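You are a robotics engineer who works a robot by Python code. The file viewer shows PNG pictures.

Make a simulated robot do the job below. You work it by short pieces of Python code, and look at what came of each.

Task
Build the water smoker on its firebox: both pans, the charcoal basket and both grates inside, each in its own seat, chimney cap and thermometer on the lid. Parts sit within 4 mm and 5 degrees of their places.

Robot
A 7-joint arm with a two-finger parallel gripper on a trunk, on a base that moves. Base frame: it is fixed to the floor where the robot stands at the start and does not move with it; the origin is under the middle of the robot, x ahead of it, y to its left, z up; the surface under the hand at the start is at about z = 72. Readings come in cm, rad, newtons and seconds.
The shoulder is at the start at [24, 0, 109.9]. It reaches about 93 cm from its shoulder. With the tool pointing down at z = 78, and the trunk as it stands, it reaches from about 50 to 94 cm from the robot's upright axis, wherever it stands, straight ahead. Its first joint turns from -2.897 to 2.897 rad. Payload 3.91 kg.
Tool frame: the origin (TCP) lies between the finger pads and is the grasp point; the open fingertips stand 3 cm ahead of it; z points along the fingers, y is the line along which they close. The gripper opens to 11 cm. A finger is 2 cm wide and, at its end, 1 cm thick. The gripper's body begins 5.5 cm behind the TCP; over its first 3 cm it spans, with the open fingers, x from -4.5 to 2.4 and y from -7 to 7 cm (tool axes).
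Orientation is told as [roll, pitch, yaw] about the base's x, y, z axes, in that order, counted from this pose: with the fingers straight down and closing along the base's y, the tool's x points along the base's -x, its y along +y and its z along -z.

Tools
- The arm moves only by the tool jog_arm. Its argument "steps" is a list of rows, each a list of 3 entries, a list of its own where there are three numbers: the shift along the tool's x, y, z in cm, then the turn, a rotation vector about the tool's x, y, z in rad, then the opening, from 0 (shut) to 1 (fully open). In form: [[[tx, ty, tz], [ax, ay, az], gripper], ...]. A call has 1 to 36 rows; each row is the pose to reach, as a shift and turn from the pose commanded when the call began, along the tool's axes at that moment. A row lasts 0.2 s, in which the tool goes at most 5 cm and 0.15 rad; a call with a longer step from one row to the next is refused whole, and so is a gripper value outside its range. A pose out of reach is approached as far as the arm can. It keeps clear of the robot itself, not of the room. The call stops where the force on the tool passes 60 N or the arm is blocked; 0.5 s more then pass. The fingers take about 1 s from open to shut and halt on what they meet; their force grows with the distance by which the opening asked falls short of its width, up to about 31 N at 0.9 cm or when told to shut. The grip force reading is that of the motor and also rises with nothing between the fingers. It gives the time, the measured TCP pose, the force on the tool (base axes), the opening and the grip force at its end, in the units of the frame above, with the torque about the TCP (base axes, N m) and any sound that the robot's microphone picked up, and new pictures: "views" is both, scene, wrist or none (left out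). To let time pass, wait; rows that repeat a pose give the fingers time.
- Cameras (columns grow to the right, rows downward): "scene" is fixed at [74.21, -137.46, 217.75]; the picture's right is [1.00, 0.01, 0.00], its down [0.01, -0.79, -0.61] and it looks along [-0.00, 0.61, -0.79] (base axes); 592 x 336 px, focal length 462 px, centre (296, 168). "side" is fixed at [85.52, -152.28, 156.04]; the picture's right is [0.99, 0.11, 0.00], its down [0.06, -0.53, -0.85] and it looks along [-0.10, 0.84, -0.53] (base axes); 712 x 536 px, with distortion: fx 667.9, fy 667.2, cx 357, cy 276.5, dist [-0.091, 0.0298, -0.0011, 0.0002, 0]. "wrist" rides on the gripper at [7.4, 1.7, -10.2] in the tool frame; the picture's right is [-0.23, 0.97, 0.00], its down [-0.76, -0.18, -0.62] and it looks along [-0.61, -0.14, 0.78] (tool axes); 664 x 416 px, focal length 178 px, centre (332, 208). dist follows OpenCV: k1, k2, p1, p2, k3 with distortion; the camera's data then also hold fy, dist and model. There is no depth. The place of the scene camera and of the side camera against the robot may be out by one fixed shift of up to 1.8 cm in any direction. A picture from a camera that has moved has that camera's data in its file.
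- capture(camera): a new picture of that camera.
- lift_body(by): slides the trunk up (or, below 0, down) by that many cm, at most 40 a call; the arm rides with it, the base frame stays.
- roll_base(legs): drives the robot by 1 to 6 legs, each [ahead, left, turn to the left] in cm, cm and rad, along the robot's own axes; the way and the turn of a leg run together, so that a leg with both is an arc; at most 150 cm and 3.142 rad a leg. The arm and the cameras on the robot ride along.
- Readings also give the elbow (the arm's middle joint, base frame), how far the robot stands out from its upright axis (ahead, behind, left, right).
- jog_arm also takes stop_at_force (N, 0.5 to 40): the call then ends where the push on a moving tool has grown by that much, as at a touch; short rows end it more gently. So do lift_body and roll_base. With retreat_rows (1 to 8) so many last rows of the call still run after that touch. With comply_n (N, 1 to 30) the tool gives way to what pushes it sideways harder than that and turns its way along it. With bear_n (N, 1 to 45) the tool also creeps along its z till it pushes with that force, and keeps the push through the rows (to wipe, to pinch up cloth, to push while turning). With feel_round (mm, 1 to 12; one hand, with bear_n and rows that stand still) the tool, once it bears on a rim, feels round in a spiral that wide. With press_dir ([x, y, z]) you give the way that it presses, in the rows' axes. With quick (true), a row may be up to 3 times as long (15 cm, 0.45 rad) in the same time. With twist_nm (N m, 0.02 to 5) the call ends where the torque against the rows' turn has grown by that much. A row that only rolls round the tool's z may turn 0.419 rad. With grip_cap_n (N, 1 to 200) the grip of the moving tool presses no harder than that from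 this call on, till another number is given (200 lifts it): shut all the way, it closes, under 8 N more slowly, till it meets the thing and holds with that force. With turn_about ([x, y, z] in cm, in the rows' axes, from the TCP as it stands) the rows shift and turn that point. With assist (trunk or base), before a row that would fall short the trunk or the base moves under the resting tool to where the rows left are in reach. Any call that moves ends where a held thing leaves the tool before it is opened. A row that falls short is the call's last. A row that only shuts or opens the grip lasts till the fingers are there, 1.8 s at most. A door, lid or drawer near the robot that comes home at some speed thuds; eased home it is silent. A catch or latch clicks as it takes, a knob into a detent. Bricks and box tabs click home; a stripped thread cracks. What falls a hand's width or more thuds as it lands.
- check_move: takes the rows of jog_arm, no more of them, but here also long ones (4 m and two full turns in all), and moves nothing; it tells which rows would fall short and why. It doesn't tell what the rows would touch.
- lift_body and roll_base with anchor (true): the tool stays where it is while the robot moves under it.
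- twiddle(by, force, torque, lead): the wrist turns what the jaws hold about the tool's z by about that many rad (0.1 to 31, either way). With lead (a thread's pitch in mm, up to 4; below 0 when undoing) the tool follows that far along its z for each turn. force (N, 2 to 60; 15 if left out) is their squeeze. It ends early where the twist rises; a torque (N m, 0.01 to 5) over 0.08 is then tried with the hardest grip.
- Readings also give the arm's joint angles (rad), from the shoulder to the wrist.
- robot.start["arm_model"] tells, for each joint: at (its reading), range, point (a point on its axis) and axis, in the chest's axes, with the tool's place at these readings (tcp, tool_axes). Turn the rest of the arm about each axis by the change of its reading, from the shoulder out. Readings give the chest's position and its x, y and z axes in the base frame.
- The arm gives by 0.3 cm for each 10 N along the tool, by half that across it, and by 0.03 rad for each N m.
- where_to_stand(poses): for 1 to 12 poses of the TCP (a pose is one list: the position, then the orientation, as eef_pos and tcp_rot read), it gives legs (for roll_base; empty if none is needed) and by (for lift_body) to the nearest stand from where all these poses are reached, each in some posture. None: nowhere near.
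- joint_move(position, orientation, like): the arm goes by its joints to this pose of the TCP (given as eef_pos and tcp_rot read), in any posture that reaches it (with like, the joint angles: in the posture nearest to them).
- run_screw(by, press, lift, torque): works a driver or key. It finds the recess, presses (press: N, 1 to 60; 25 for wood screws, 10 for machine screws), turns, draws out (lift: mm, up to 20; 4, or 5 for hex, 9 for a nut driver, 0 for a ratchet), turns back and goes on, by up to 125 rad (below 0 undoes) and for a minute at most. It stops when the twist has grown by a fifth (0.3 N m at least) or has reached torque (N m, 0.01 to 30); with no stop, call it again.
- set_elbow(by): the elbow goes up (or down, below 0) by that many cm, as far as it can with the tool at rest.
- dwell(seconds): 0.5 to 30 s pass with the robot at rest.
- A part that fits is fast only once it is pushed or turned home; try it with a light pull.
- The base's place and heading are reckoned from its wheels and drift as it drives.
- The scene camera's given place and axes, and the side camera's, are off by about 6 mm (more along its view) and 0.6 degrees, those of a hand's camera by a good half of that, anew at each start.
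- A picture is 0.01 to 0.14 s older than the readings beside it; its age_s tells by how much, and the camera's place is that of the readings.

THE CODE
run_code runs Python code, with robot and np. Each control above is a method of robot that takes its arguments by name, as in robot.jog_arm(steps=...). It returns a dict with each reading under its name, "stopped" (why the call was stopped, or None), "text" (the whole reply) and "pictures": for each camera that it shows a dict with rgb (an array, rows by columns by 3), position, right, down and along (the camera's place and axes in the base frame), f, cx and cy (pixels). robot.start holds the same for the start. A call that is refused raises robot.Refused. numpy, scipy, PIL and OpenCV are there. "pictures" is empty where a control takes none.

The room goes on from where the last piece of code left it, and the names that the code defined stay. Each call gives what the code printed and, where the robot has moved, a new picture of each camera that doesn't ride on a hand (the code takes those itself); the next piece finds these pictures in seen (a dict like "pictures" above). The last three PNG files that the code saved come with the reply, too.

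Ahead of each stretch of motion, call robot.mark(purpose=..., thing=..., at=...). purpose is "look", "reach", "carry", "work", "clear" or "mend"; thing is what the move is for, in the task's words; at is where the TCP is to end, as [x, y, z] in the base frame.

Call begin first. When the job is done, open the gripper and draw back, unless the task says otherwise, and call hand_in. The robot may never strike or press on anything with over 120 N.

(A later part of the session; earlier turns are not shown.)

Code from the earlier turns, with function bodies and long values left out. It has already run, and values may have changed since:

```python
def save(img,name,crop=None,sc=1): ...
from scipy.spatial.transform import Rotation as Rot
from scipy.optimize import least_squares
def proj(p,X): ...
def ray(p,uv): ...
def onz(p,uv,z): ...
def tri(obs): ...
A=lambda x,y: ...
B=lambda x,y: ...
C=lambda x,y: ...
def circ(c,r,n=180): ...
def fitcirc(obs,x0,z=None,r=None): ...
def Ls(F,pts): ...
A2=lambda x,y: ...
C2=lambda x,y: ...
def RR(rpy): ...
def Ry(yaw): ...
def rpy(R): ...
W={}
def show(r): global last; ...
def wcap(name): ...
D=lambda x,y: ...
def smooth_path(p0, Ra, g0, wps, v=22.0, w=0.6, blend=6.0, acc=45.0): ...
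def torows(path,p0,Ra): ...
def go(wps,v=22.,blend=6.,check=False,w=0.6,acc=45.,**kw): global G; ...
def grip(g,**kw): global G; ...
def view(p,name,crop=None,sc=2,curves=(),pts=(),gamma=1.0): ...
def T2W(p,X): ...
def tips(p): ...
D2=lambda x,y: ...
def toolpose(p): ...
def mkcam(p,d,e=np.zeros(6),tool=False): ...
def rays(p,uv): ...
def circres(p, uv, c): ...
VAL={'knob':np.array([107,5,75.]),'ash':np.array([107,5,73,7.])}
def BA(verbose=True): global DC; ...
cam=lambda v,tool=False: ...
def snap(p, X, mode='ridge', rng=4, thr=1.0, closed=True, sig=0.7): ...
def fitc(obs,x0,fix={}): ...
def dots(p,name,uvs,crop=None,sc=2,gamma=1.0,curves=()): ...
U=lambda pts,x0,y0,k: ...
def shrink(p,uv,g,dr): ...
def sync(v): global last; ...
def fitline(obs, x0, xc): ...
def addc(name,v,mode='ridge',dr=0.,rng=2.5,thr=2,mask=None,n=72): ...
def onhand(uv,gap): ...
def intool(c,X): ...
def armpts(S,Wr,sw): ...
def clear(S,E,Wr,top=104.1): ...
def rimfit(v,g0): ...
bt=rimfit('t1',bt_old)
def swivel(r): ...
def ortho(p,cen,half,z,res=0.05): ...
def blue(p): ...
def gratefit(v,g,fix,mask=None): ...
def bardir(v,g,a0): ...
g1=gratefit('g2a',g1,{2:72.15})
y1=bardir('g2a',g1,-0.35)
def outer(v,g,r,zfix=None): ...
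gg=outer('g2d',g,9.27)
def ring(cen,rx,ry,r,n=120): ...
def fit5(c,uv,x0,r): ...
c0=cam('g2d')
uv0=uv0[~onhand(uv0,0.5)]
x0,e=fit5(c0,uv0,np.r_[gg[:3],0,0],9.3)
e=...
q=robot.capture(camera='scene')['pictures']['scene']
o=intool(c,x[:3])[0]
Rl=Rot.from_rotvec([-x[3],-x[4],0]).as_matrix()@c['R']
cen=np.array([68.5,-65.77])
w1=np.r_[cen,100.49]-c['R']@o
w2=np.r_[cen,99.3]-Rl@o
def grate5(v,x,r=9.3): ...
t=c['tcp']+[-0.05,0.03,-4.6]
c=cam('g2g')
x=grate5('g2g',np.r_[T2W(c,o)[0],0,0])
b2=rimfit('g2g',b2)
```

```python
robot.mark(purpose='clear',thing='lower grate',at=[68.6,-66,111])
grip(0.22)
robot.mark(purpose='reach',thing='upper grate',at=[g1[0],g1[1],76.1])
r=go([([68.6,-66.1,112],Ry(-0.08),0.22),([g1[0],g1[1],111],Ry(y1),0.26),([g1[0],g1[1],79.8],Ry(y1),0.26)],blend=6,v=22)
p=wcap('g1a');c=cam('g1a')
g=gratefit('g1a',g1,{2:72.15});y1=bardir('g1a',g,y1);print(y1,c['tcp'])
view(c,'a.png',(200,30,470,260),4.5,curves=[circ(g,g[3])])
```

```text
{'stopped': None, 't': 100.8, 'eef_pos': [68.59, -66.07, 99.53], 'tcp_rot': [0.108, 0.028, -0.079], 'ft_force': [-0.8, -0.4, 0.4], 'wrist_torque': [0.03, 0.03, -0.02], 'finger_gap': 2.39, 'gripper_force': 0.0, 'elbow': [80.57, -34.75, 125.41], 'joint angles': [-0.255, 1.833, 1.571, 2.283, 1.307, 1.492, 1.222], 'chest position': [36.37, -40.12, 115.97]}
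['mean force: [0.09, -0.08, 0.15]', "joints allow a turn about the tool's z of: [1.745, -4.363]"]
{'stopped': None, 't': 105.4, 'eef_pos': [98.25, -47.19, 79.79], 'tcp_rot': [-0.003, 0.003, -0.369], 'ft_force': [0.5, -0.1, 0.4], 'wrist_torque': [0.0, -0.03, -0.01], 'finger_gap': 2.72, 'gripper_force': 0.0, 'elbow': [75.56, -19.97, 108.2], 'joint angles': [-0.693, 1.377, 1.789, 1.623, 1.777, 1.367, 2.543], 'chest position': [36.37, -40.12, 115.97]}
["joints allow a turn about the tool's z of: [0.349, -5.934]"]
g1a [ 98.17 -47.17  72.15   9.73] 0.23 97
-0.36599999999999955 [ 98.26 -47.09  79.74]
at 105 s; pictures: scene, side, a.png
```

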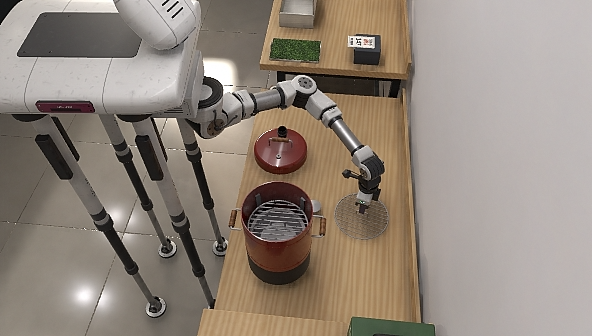

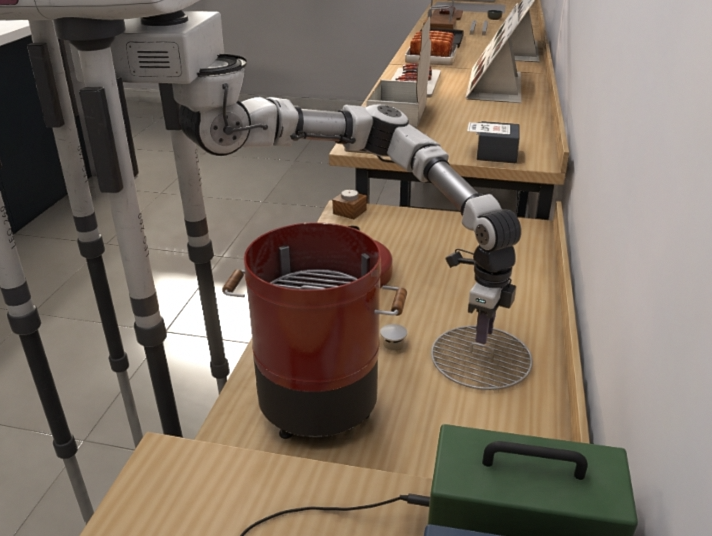

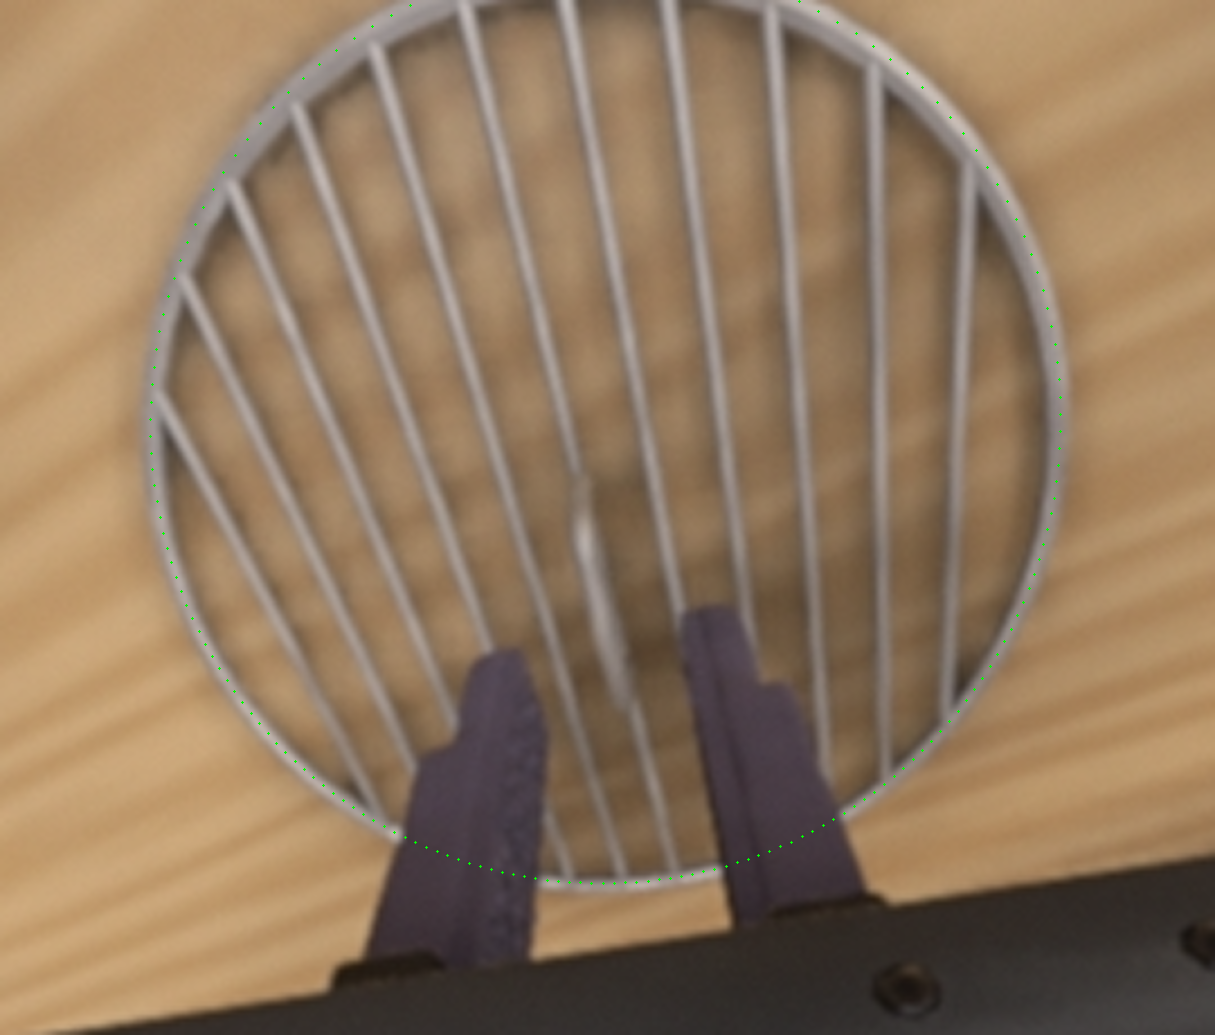

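```python
sync('g1a')
r=go([([g[0],g[1],76.0],Ry(y1),0.2)],v=8)
r=grip(0)
assert 0.1<r['finger_gap']<0.7
wcap('g1b');g=gratefit('g1b',g,{3:9.73});o=intool(cam('g1b'),g[:3])[0];print('in tool',o);sync('g1b')
bt=np.array([68.55,-65.82,104.05,10.4]);t=bt[:2]-(Ry(-0.08)@o)[:2]
robot.mark(purpose='carry',thing='upper grate',at=[t[0],t[1],105.2])
r=go([([g[0],g[1],95],None,0),([g[0]-4,g[1]-2,113],Ry(-0.25),0),([t[0],t[1],113],Ry(-0.08),0),([t[0],t[1],109.8],None,0)],v=20,blend=6,acc=30)
p=wcap('g1c');c=cam('g1c')
x=grate5('g1c',np.r_[T2W(c,o)[0],0,0],9.93)
view(c,'a.png',(130,0,540,280),3.2,curves=[ring(x[:3],x[3],x[4],9.93),circ(bt,bt[3])])
```

```text
{'stopped': None, 't': 106.5, 'eef_pos': [98.23, -47.24, 75.98], 'tcp_rot': [-0.003, -0.002, -0.367], 'ft_force': [0.2, -1.2, 0.1], 'wrist_torque': [0.03, 0.01, 0.0], 'finger_gap': 2.21, 'gripper_force': 0.0, 'elbow': [75.36, -20.77, 106.52], 'joint angles': [-0.677, 1.332, 1.838, 1.578, 1.819, 1.311, 2.55], 'chest position': [36.37, -40.12, 115.97]}
["joints allow a turn about the tool's z of: [0.349, -6.109]"]
{'stopped': None, 't': 107.3, 'eef_pos': [98.22, -47.25, 75.99], 'tcp_rot': [-0.003, -0.002, -0.367], 'ft_force': [0.0, -0.2, -0.2], 'wrist_torque': [0.04, 0.0, 0.05], 'finger_gap': 0.4, 'gripper_force': 31.1, 'elbow': [75.36, -20.77, 106.52], 'joint angles': [-0.677, 1.332, 1.838, 1.578, 1.82, 1.311, 2.548], 'chest position': [36.37, -40.12, 115.97]}
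['mean force: [0.09, -0.13, -0.03]', "joints allow a turn about the tool's z of: [0.349, -6.109]"]
g1b [ 98.18 -47.15  72.12   9.73] 0.24 91
in tool [0.05 0.04 3.87]
{'stopped': None, 't': 112.0, 'eef_pos': [68.35, -66.01, 109.37], 'tcp_rot': [0.008, -0.001, -0.078], 'ft_force': [-0.1, 0.6, -1.8], 'wrist_torque': [0.02, -0.02, -0.01], 'finger_gap': 0.4, 'gripper_force': 30.9, 'elbow': [78.9, -31.76, 129.32], 'joint angles': [-0.347, 1.918, 1.288, 2.267, 1.127, 1.562, 1.257], 'chest position': [36.4, -40.12, 115.96]}
["joints allow a turn about the tool's z of: [1.92, -4.363]"]
grate [ 68.45 -66.02 105.54] [ 1.24 -0.53] 0.28 in tool [[-0.07 -0.04  3.84]]
at 112 s; pictures: scene, side, a.png
```

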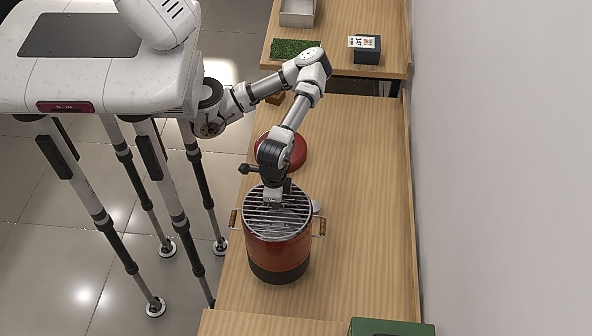

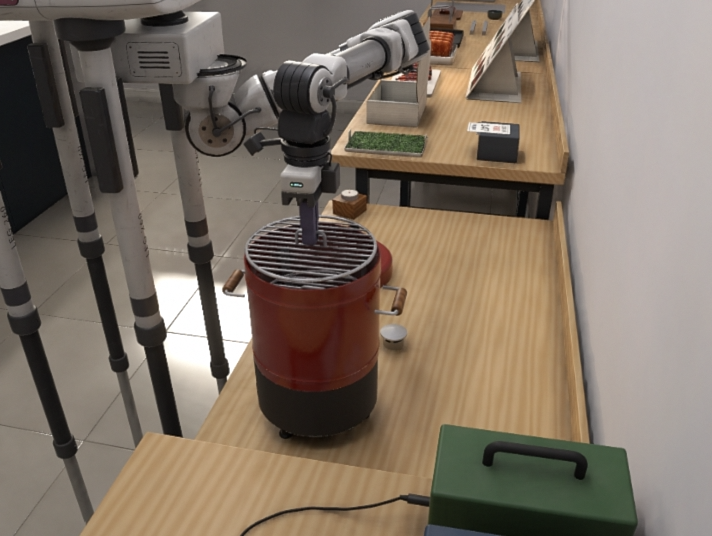

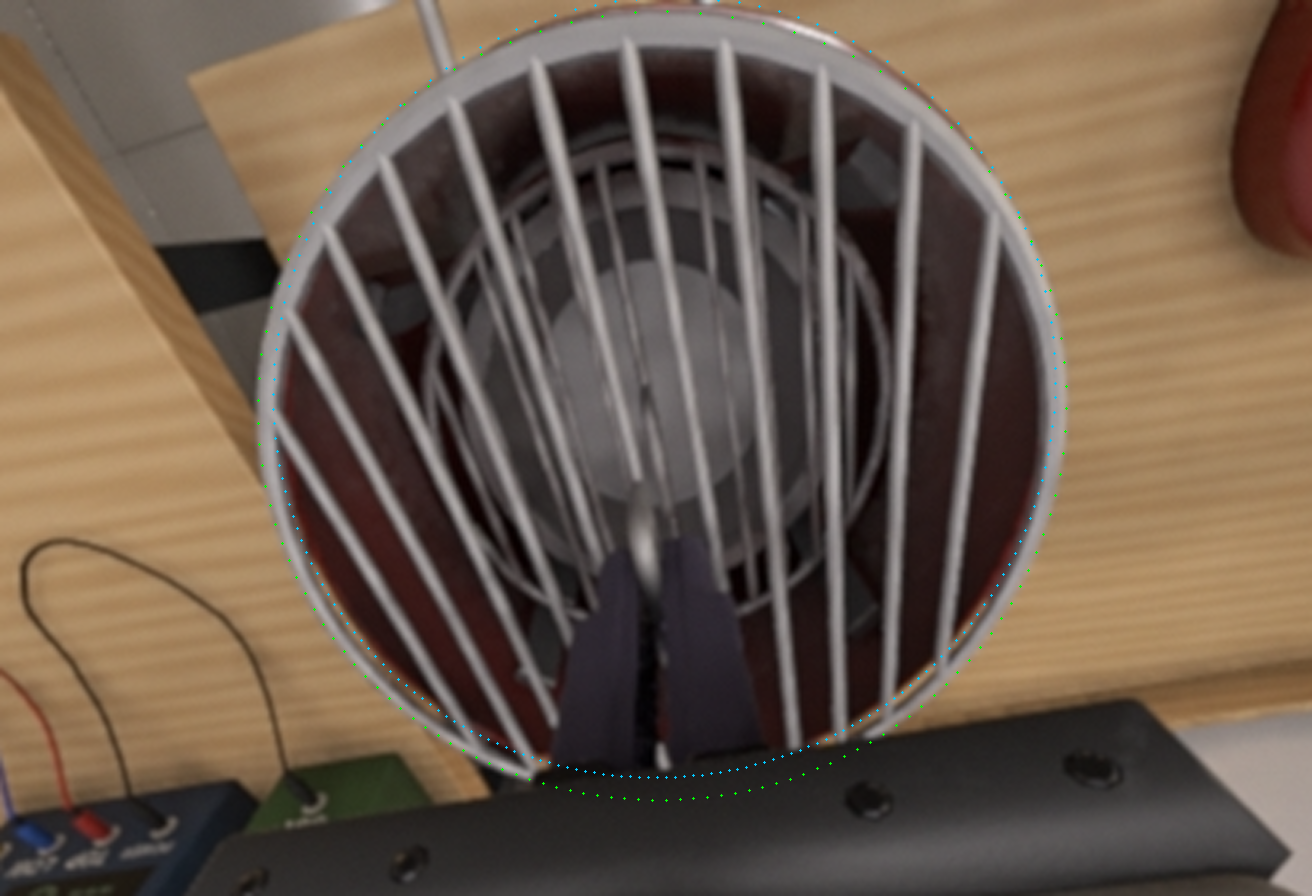

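```python
sync('g1c');print(c['tcp'])
r=go([([68.52,-65.84,108.5],Ry(-0.08),0)],v=2,acc=10)
p=wcap('g1d');c=cam('g1d');print(c['tcp'],rpy(c['R'])*100)
g=np.r_[T2W(c,[-0.03,0.02,3.85])[0],9.93]
uv,_=snap(c,circ(g,g[3],120),[0,-0.5,-0.5],2.5,thr=5);uv=uv[~onhand(uv,0.5)];print('grate',fitc([(c,uv)],g,{2:g[2]}),fit5(c,uv,np.r_[g[:3],0,0],9.93))
uv,_=snap(c,circ(bt,10.4,120),[0,1,-1],2.5,thr=4);uv=uv[~onhand(uv,0.5)&(uv[:,1]<140)];print('rim',fitc([(c,uv)],bt,{3:10.4}))
view(c,'a.png',(190,0,480,255),4.4,curves=[circ(g,g[3]),circ(bt,bt[3])])
q=robot.capture(camera='side')['pictures']['side'];view(q,'b.png',(235,205,395,305),8,gamma=0.7)
```

```text
[ 68.38 -66.   109.38]
{'stopped': None, 't': 113.1, 'eef_pos': [68.58, -65.92, 108.74], 'tcp_rot': [0.0, -0.005, -0.076], 'ft_force': [0.1, 0.7, -1.9], 'wrist_torque': [0.02, -0.02, 0.02], 'finger_gap': 0.4, 'gripper_force': 30.9, 'elbow': [79.23, -31.1, 128.6], 'joint angles': [-0.356, 1.906, 1.302, 2.281, 1.15, 1.548, 1.258], 'chest position': [36.41, -40.12, 115.96]}
["joints allow a turn about the tool's z of: [1.745, -4.363]"]
[ 68.54 -65.89 108.77] [-0.05 -0.45 -7.62]
grate (array([ 68.64, -65.88, 104.92,   9.93]), np.float64(0.24)) (array([ 68.6 , -65.9 , 104.92,   0.01,  -0.01]), np.float64(0.2721057593395075))
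rim (array([ 68.64, -65.88, 104.16,  10.4 ]), np.float64(0.14))
at 113 s; pictures: scene, side, a.png, b.png
```

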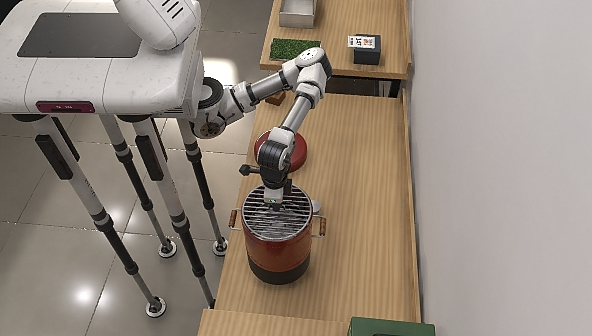

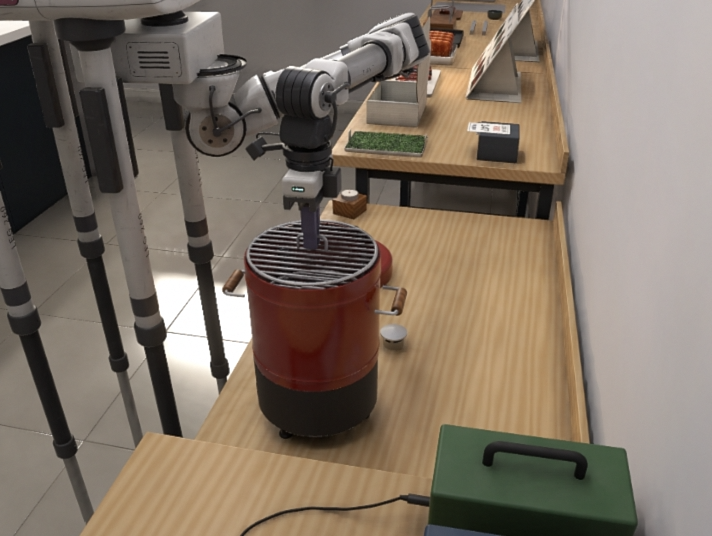

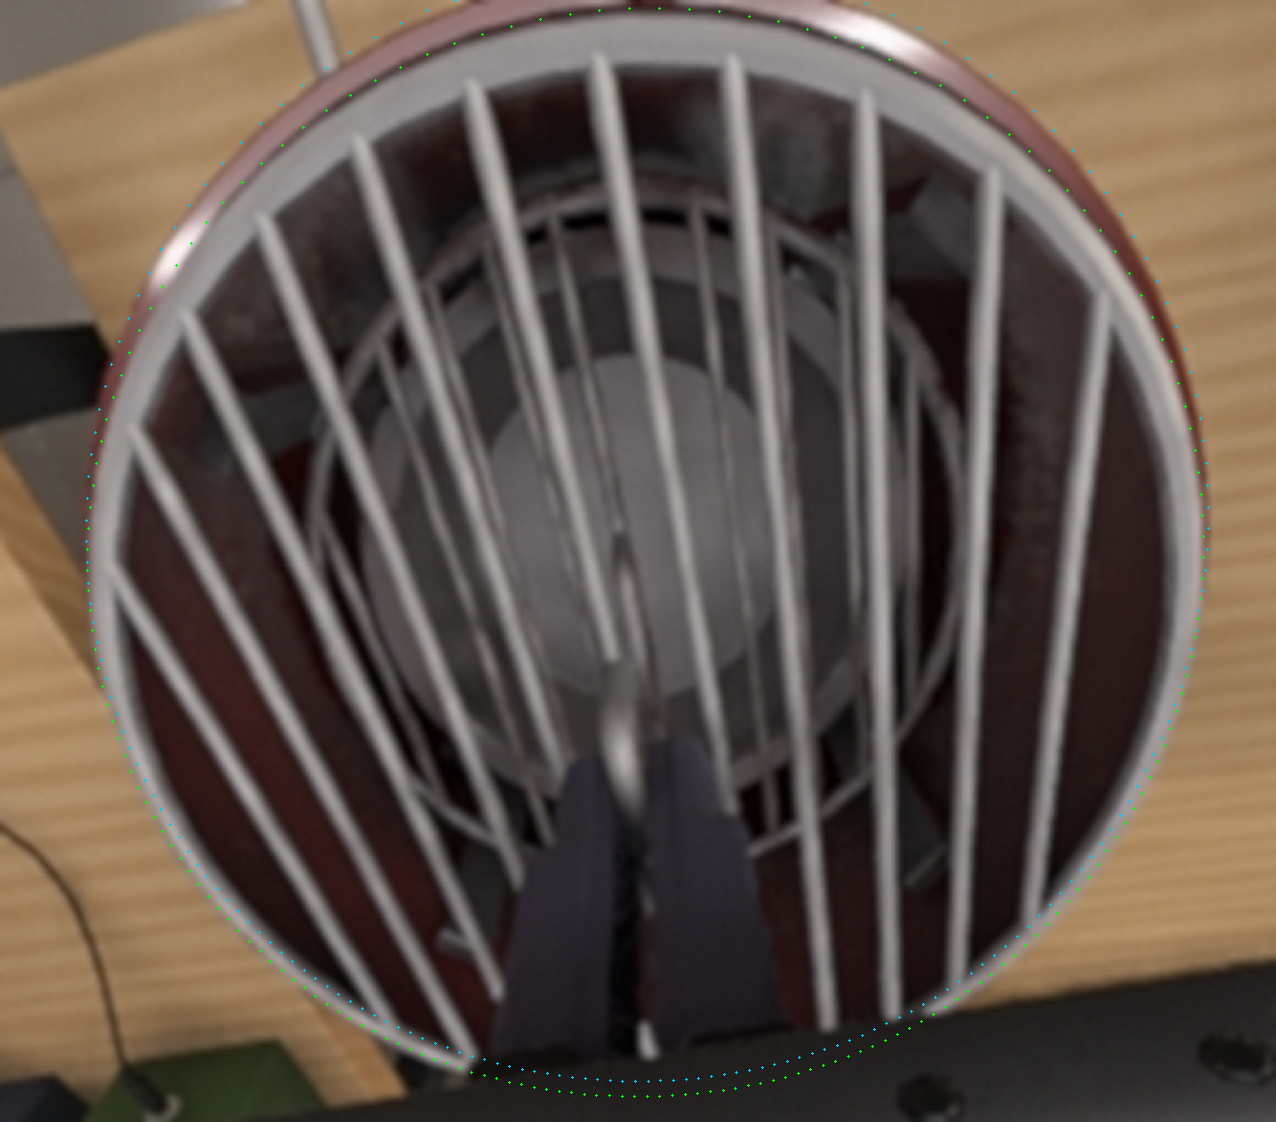

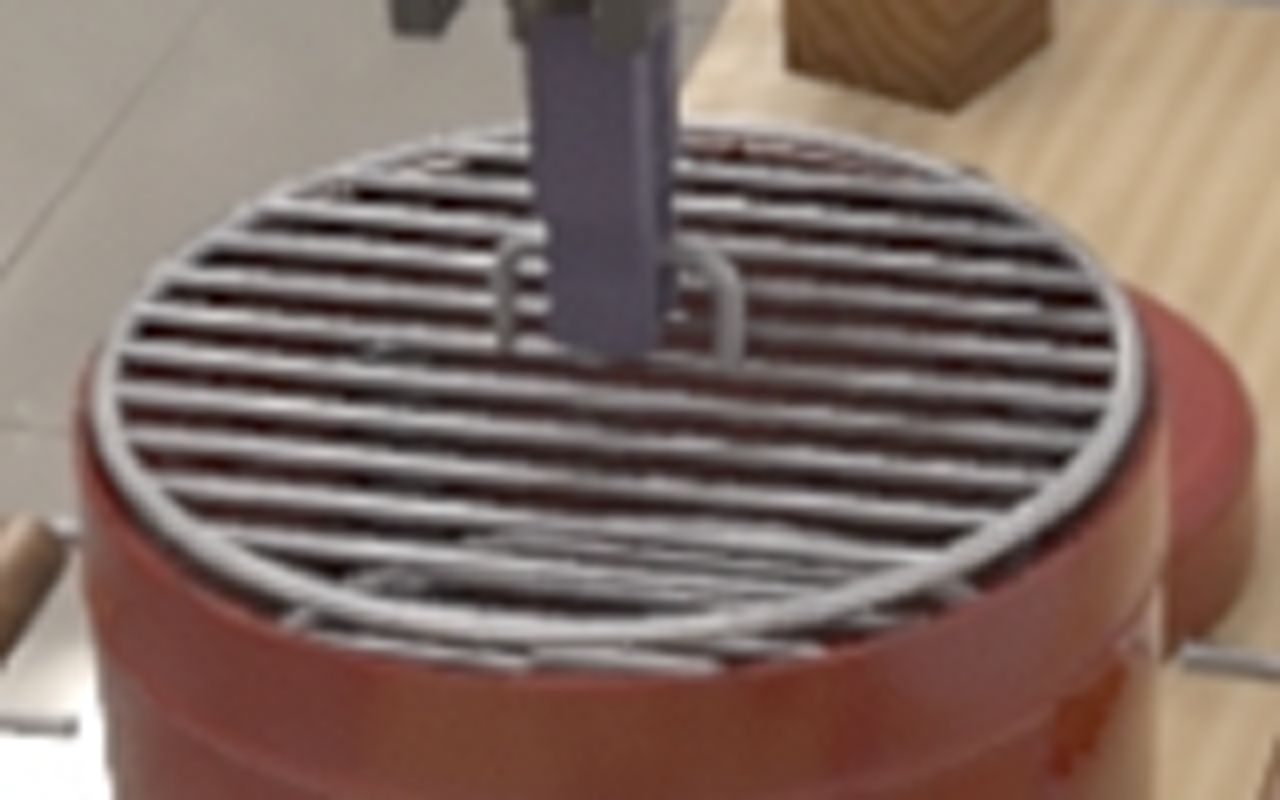

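```python
sync('g1d');t=c['tcp']+[-0.04,0.04,0]
r=go([([t[0],t[1],108.2],None,0),([t[0],t[1],104.3],None,0)],v=1.6,acc=10,stop_at_force=3)
p=wcap('g1e');c=cam('g1e');print(c['tcp'],rpy(c['R'])*100)
x=grate5('g1e',np.r_[T2W(c,o)[0],0,0],9.93);b2=rimfit('g1e',bt)
view(c,'a.png',None,2,gamma=0.8,curves=[ring(x[:3],x[3],x[4],9.93)])
```

```text
{'stopped': "stopped in row 15: the force on the tool changed by as much as was asked; the commanded pose now lies on the row's line, as far along as the tool got", 't': 116.6, 'eef_pos': [68.49, -65.88, 104.95], 'tcp_rot': [0.0, -0.005, -0.076], 'ft_force': [0.1, 0.1, -0.8], 'wrist_torque': [-0.02, 0.07, -0.03], 'finger_gap': 0.4, 'gripper_force': 30.8, 'elbow': [79.78, -31.32, 127.14], 'joint angles': [-0.346, 1.868, 1.398, 2.32, 1.243, 1.492, 1.236], 'chest position': [36.39, -40.12, 115.95]}
["joints allow a turn about the tool's z of: [1.745, -4.363]", "stopped in row 15: the force on the tool changed by as much as was asked; the commanded pose now lies on the row's line, as far along as the tool got"]
[ 68.53 -65.83 104.88] [ 0.   -0.39 -7.68]
grate [ 68.56 -65.84 100.95] [-0.28 -1.72] 0.22 in tool [[-0.02 -0.01  3.93]]
rim g1e [ 68.62 -65.82 104.07  10.4 ] 0.14 57
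at 117 s; pictures: scene, side, a.png
```

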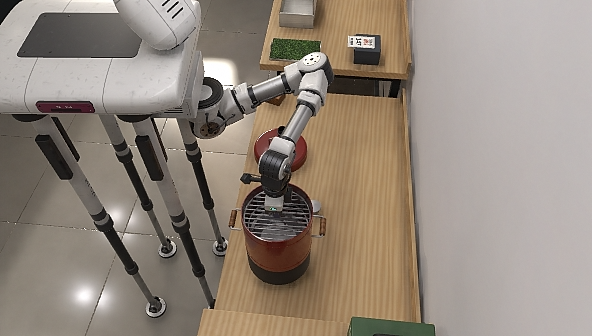

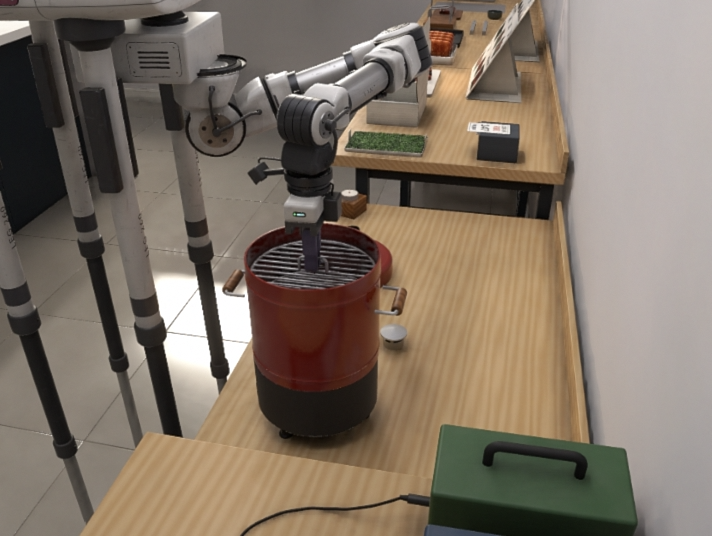

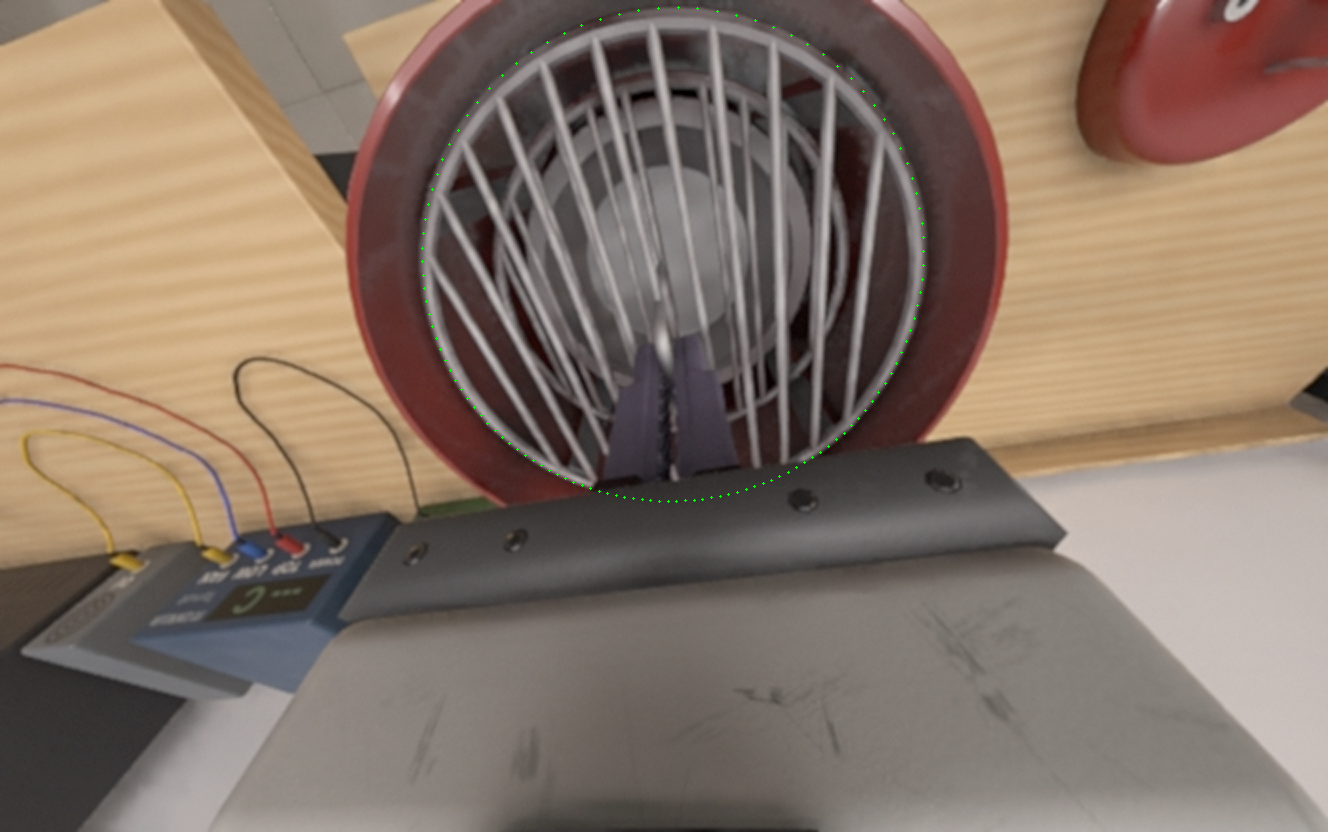

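```python
robot.mark(purpose='clear',thing='upper grate',at=[68.5,-65.85,112])
grip(0.22)
wcap('g1f');x=grate5('g1f',np.r_[x[:3],0,0],9.93)
lb,e=fitc([(cam('bk1'),U([(917,2),(880,70),(853,150),(845,210),(855,265),(890,312)],0,0,2)),(cam('bk2'),U([(988,2),(945,75),(910,160),(896,240),(905,305),(945,365)],0,0,2))],[67.5,-17,71.9,11],{2:71.9});print('lid bottom',lb,e)
ha=tri([(cam('s1'),U((437,10),0,0,2)),(cam('bk1'),U((1320,22),0,0,2))]);hb=tri([(cam('s1'),U((480,137),0,0,2)),(cam('bk1'),U((1198,250),0,0,2)),(cam('fb1'),U((1045,96),0,0,2))]);print(ha,hb,VAL['port'])
view(cam('s1'),'a.png',(160,0,320,125),7,curves=[circ(lb,lb[3]),circ([lb[0],lb[1],74.8],lb[3])])
view(cam('bk1'),'b.png',(410,0,664,190),5,curves=[circ(lb,lb[3]),circ([lb[0],lb[1],74.8],lb[3])])
view(cam('start'),'c.png',(158,98,275,202),9,curves=[circ(lb,lb[3]),circ([lb[0],lb[1],74.8],lb[3])],pts=[VAL['port'],ha[0],hb[0]])
```

```text
{'stopped': None, 't': 117.4, 'eef_pos': [68.5, -65.89, 104.94], 'tcp_rot': [0.0, -0.004, -0.076], 'ft_force': [0.0, -0.7, 0.7], 'wrist_torque': [0.0, -0.01, -0.03], 'finger_gap': 2.42, 'gripper_force': 0.0, 'elbow': [79.78, -31.32, 127.14], 'joint angles': [-0.346, 1.868, 1.398, 2.32, 1.241, 1.492, 1.236], 'chest position': [36.4, -40.12, 115.96]}
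['mean force: [-0.04, 0.1, -0.21]', "joints allow a turn about the tool's z of: [1.745, -4.363]"]
grate [ 68.59 -65.8  100.95] [-0.68 -1.48] 0.16 in tool [[-0.04  0.04  3.93]]
lid bottom [ 67.37 -17.92  71.9   10.54] 0.46
(array([ 64.17, -17.22,  79.74]), [array([0.5, 1.9]), array([ 3.7, -4.1])]) (array([ 70.84, -17.82,  80.3 ]), [array([-0.2, -0.4]), array([ 1.7, -1.2]), array([-1.1,  1.5])]) [ 66.92 -23.26  77.06]
at 117 s; pictures: scene, side, a.png, b.png, c.png
```

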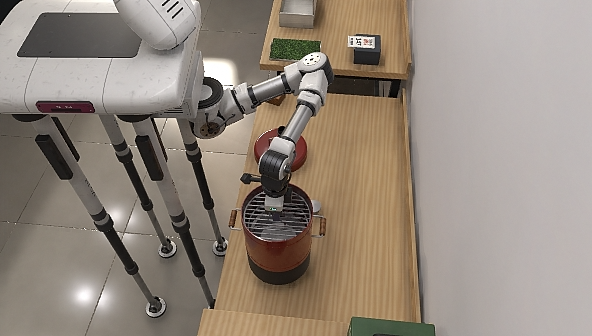

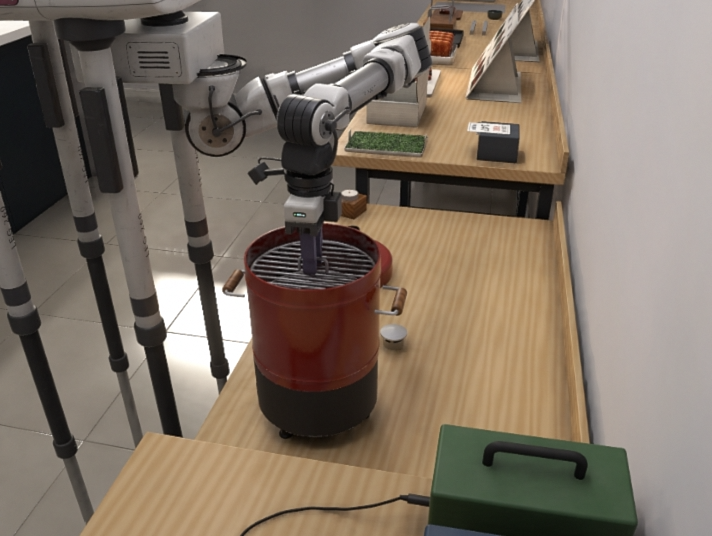

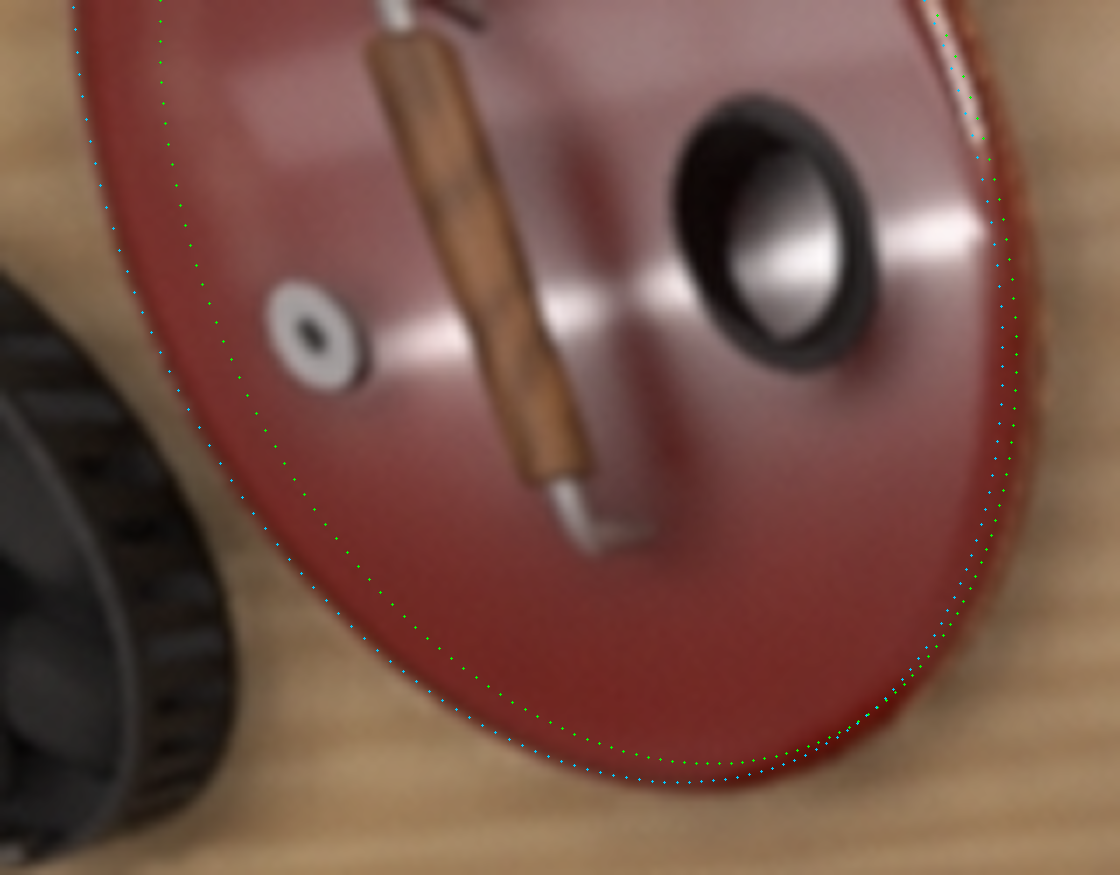

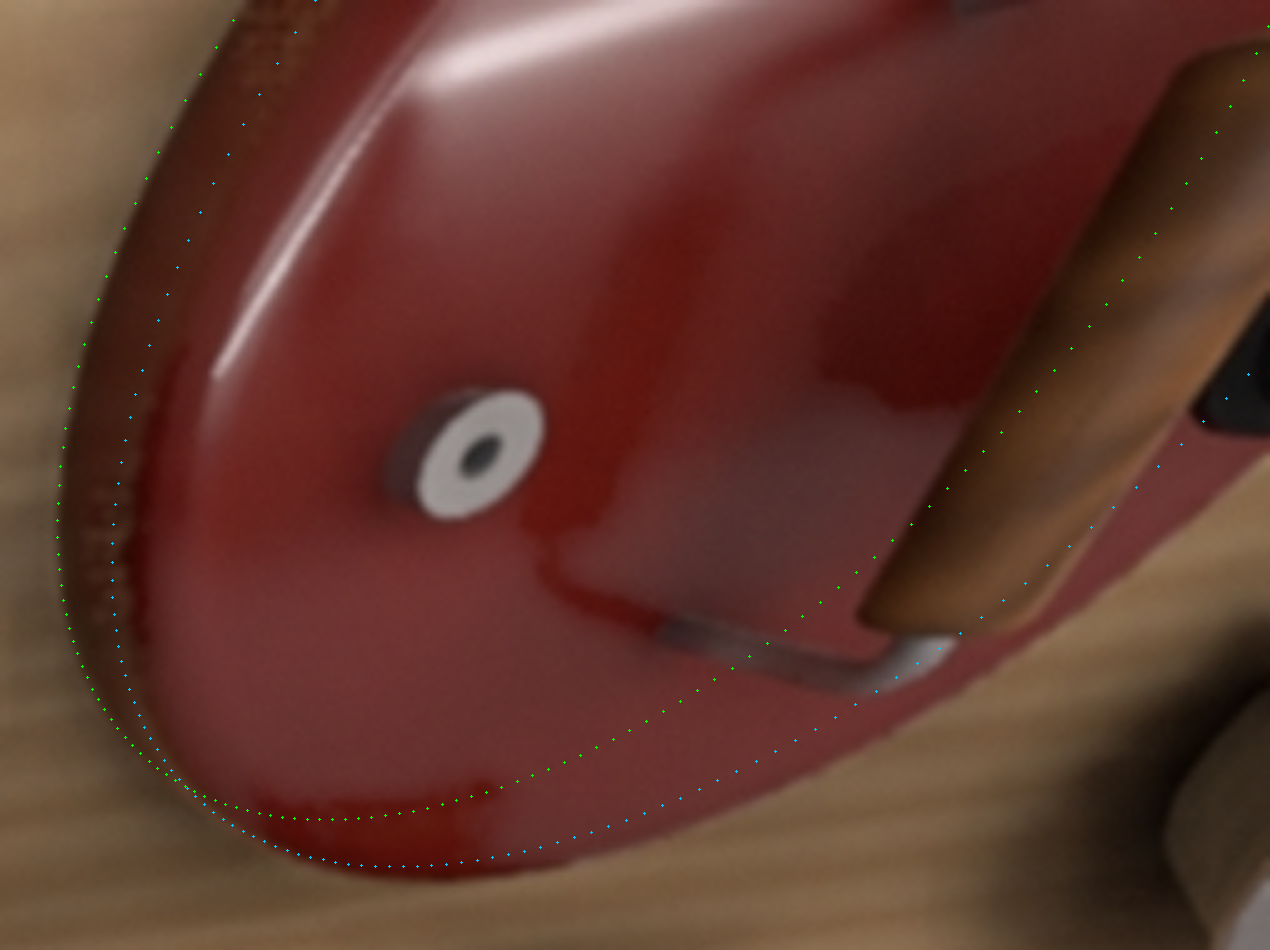

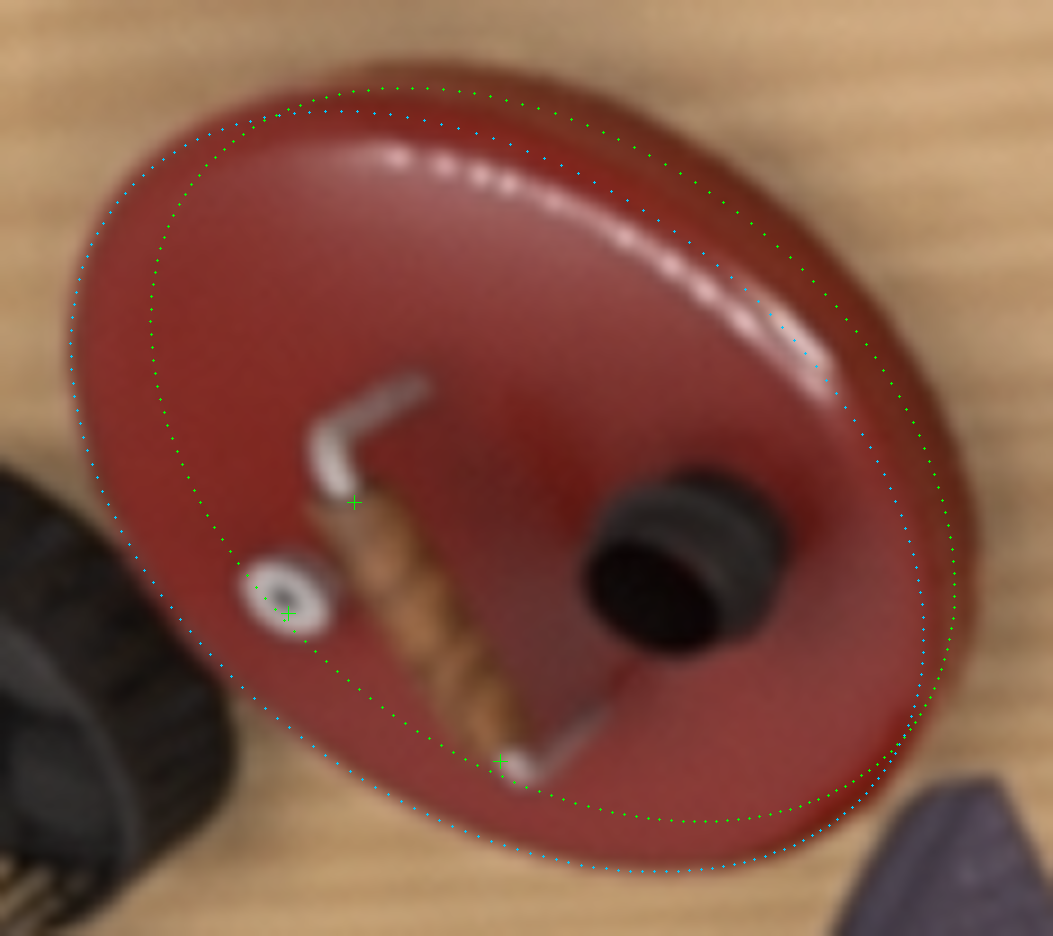

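```python
sync('g1f')
base=[([68.55,-65.85,112],Ry(-0.08),0.22),([79,-42,108],None,0.3)]
go(base+[([67.5,-17.5,94],Ry(-0.09),0.33),([67.5,-17.5,81],None,0.33)],check=True)
go(base+[([80.3,-44.4,95],None,0.7),([80.3,-44.4,75.5],None,0.7)],check=True)
go(base+[([64,14.3,94],Ry(0.9),0.6),([64,14.3,79],None,0.6)],check=True)
```

```text
20 every row is in reach
18 every row is in reach
28 every row is in reach
at 117 s; pictures: scene, side
```

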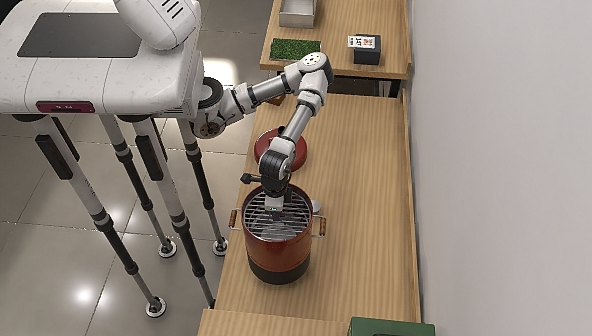

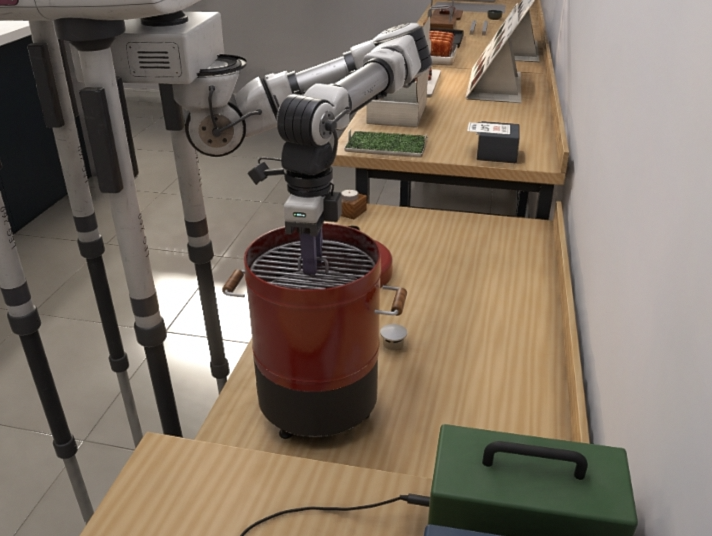

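```python
robot.mark(purpose='reach',thing='lid',at=[67.5,-17.5,81.2])
r=go([([68.55,-65.85,113],Ry(-0.08),0.22),([78,-43,111],None,0.3),([67.5,-17.5,97],Ry(-0.09),0.33),([67.5,-17.5,88],None,0.33)],blend=5,v=20)
p=wcap('l1');c=cam('l1')
view(c,'a.png',(180,10,490,260),4,curves=[circ([67.5,-17.5,74.6],10.9)])
```

```text
{'stopped': None, 't': 122.0, 'eef_pos': [67.68, -17.52, 87.85], 'tcp_rot': [-0.005, 0.001, -0.098], 'ft_force': [-0.3, 0.4, -0.3], 'wrist_torque': [0.0, 0.02, -0.02], 'finger_gap': 3.7, 'gripper_force': 0.2, 'elbow': [33.11, -6.88, 110.23], 'joint angles': [-2.042, 1.428, 1.777, 2.421, 1.815, 1.546, 2.847], 'chest position': [36.4, -40.12, 116.0]}
["joints allow a turn about the tool's z of: [0.175, -0.175]"]
at 122 s; pictures: scene, side, a.png
```

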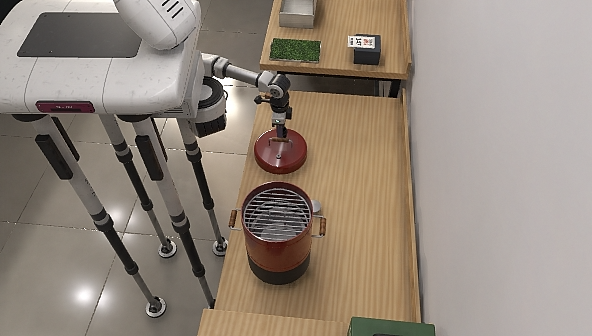

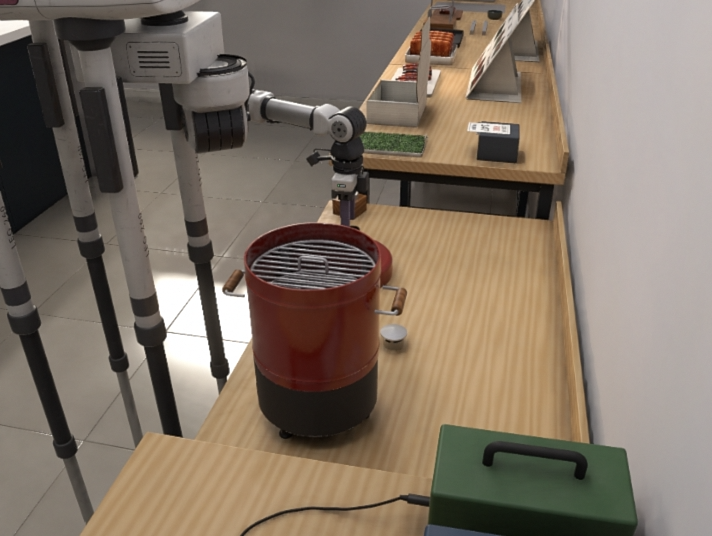

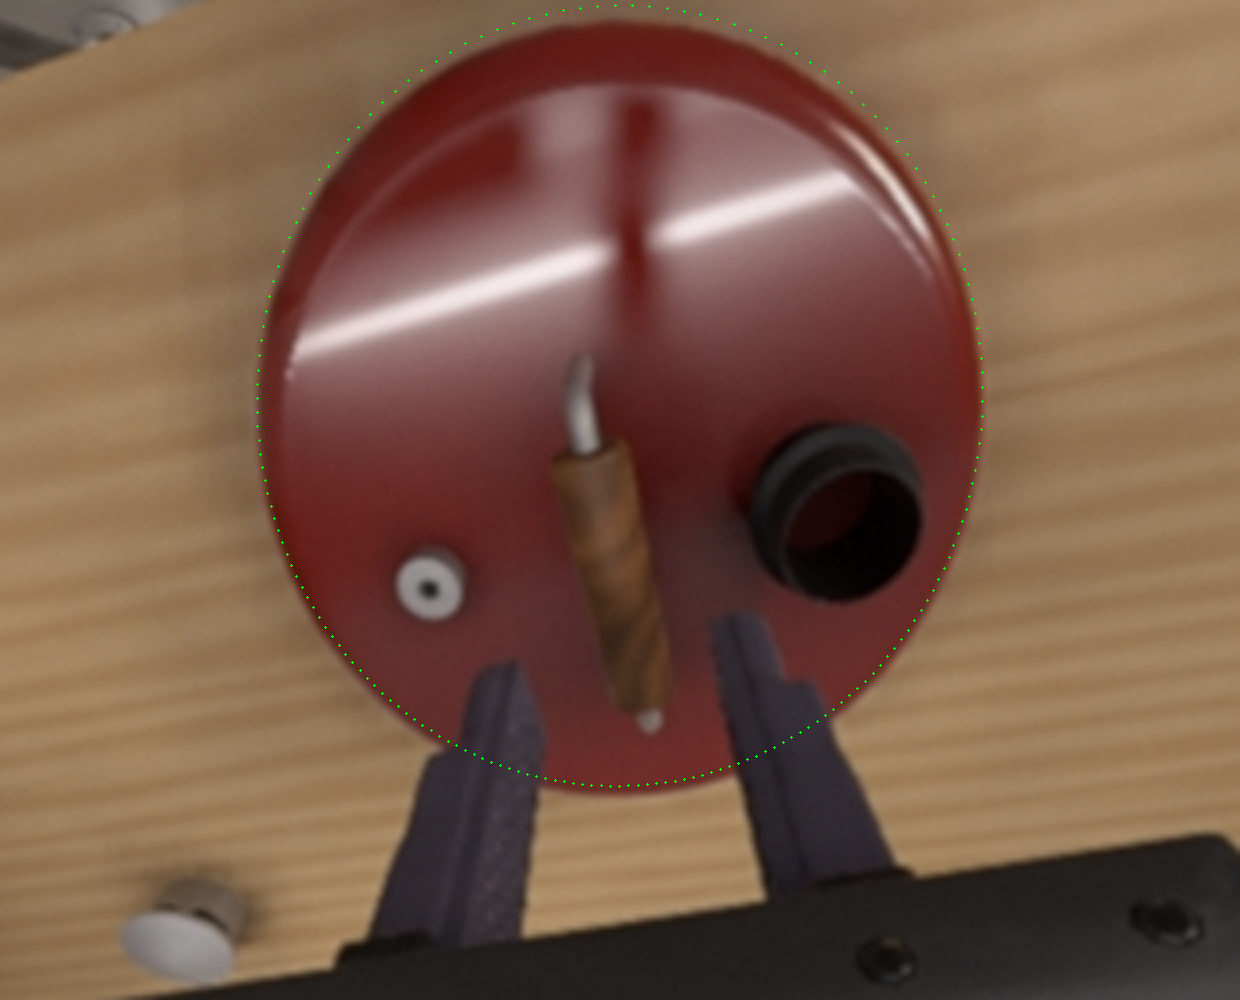

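```python
port=onz(c,U((430,589),180,10,4),VAL['port'][2]);print('port',port,VAL['port'],c['tcp'])
uv,_=snap(c,circ([67.7,-17.5,74.6],10.8,120),[-1,1,0],4,thr=4);uv=uv[~onhand(uv,3.7)]
for z in(74.2,74.6,75):print('sil',fitc([(c,uv)],[67.7,-17.5,z,10.8],{2:z}))
ha=tri([(cam('s1'),U((402,35),160,0,7)),(c,U((588,445),180,10,4))]);print(ha)
la=tri([(cam('s1'),U((482,22),160,0,7)),(c,U((585,357),180,10,4))]);lb_=tri([(cam('s1'),U((648,537),160,0,7)),(cam('bk1'),U((668,630),410,0,5)),(cam('bk2'),U((1236,294),0,0,2))]);print(la,lb_,(la[0]+lb_[0])/2)
hl,e=fitline([(c,U([(590,455),(617,580),(645,705)],180,10,4)),(cam('s1'),U([(405,40),(482,260),(560,475)],160,0,7)),(cam('bk1'),U([(960,615),(1100,390)],410,0,5))],[-17.5,80,-0.09],67.5);print(hl.tolist(),e)
ch,e=fitc([(c,U([(781,545),(800,490),(855,463),(905,478),(923,520),(900,578),(840,603),(795,585)],180,10,4)),(cam('s1'),U([(672,200),(690,130),(735,100),(700,290),(760,345)],160,0,7))],[68,-11.5,79.5,1.7]);print('chimney',ch,e)
lb,e=fitc([(cam('bk1'),U([(917,2),(880,70),(853,150),(845,210),(855,265)],0,0,2)),(cam('bk2'),U([(988,2),(945,75),(910,160),(896,240),(905,305)],0,0,2)),(cam('s1'),U([(975,5),(1020,170),(1043,350),(1030,500)],160,0,7))],[67.5,-17,71.9,11],{2:71.9});print('lid bottom',lb,e)
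view(c,'a.png',(260,90,425,200),7.5,gamma=0.6,curves=[circ(ch,ch[3],40)])
```

```text
port [ 67.04 -23.33  77.06] [ 66.92 -23.26  77.06] [ 67.73 -17.51  87.81]
sil (array([ 67.93, -17.6 ,  74.2 ,  11.15]), np.float64(0.16))
sil (array([ 67.81, -17.56,  74.6 ,  10.96]), np.float64(0.16))
sil (array([ 67.68, -17.52,  75.  ,  10.77]), np.float64(0.16))
(array([ 64.14, -17.12,  80.34]), [array([-0.1,  0.1]), array([ 0.1, -0.2])])
(array([ 63.08, -17.  ,  75.73]), [array([ 0.2, -0.4]), array([-0.3,  0.5])]) (array([ 72.11, -17.95,  76.01]), [array([-0., -0.]), array([0. , 0.4]), array([-0. , -0.5])]) [ 67.59 -17.47  75.87]
[-17.488926324558157, 80.30058644718028, -0.10087416584162694] 0.42555385683948993
chimney [ 68.23 -11.77  80.07   1.7 ] 0.14
lid bottom [ 67.45 -17.54  71.9   10.88] 0.44
at 122 s; pictures: a.png
```

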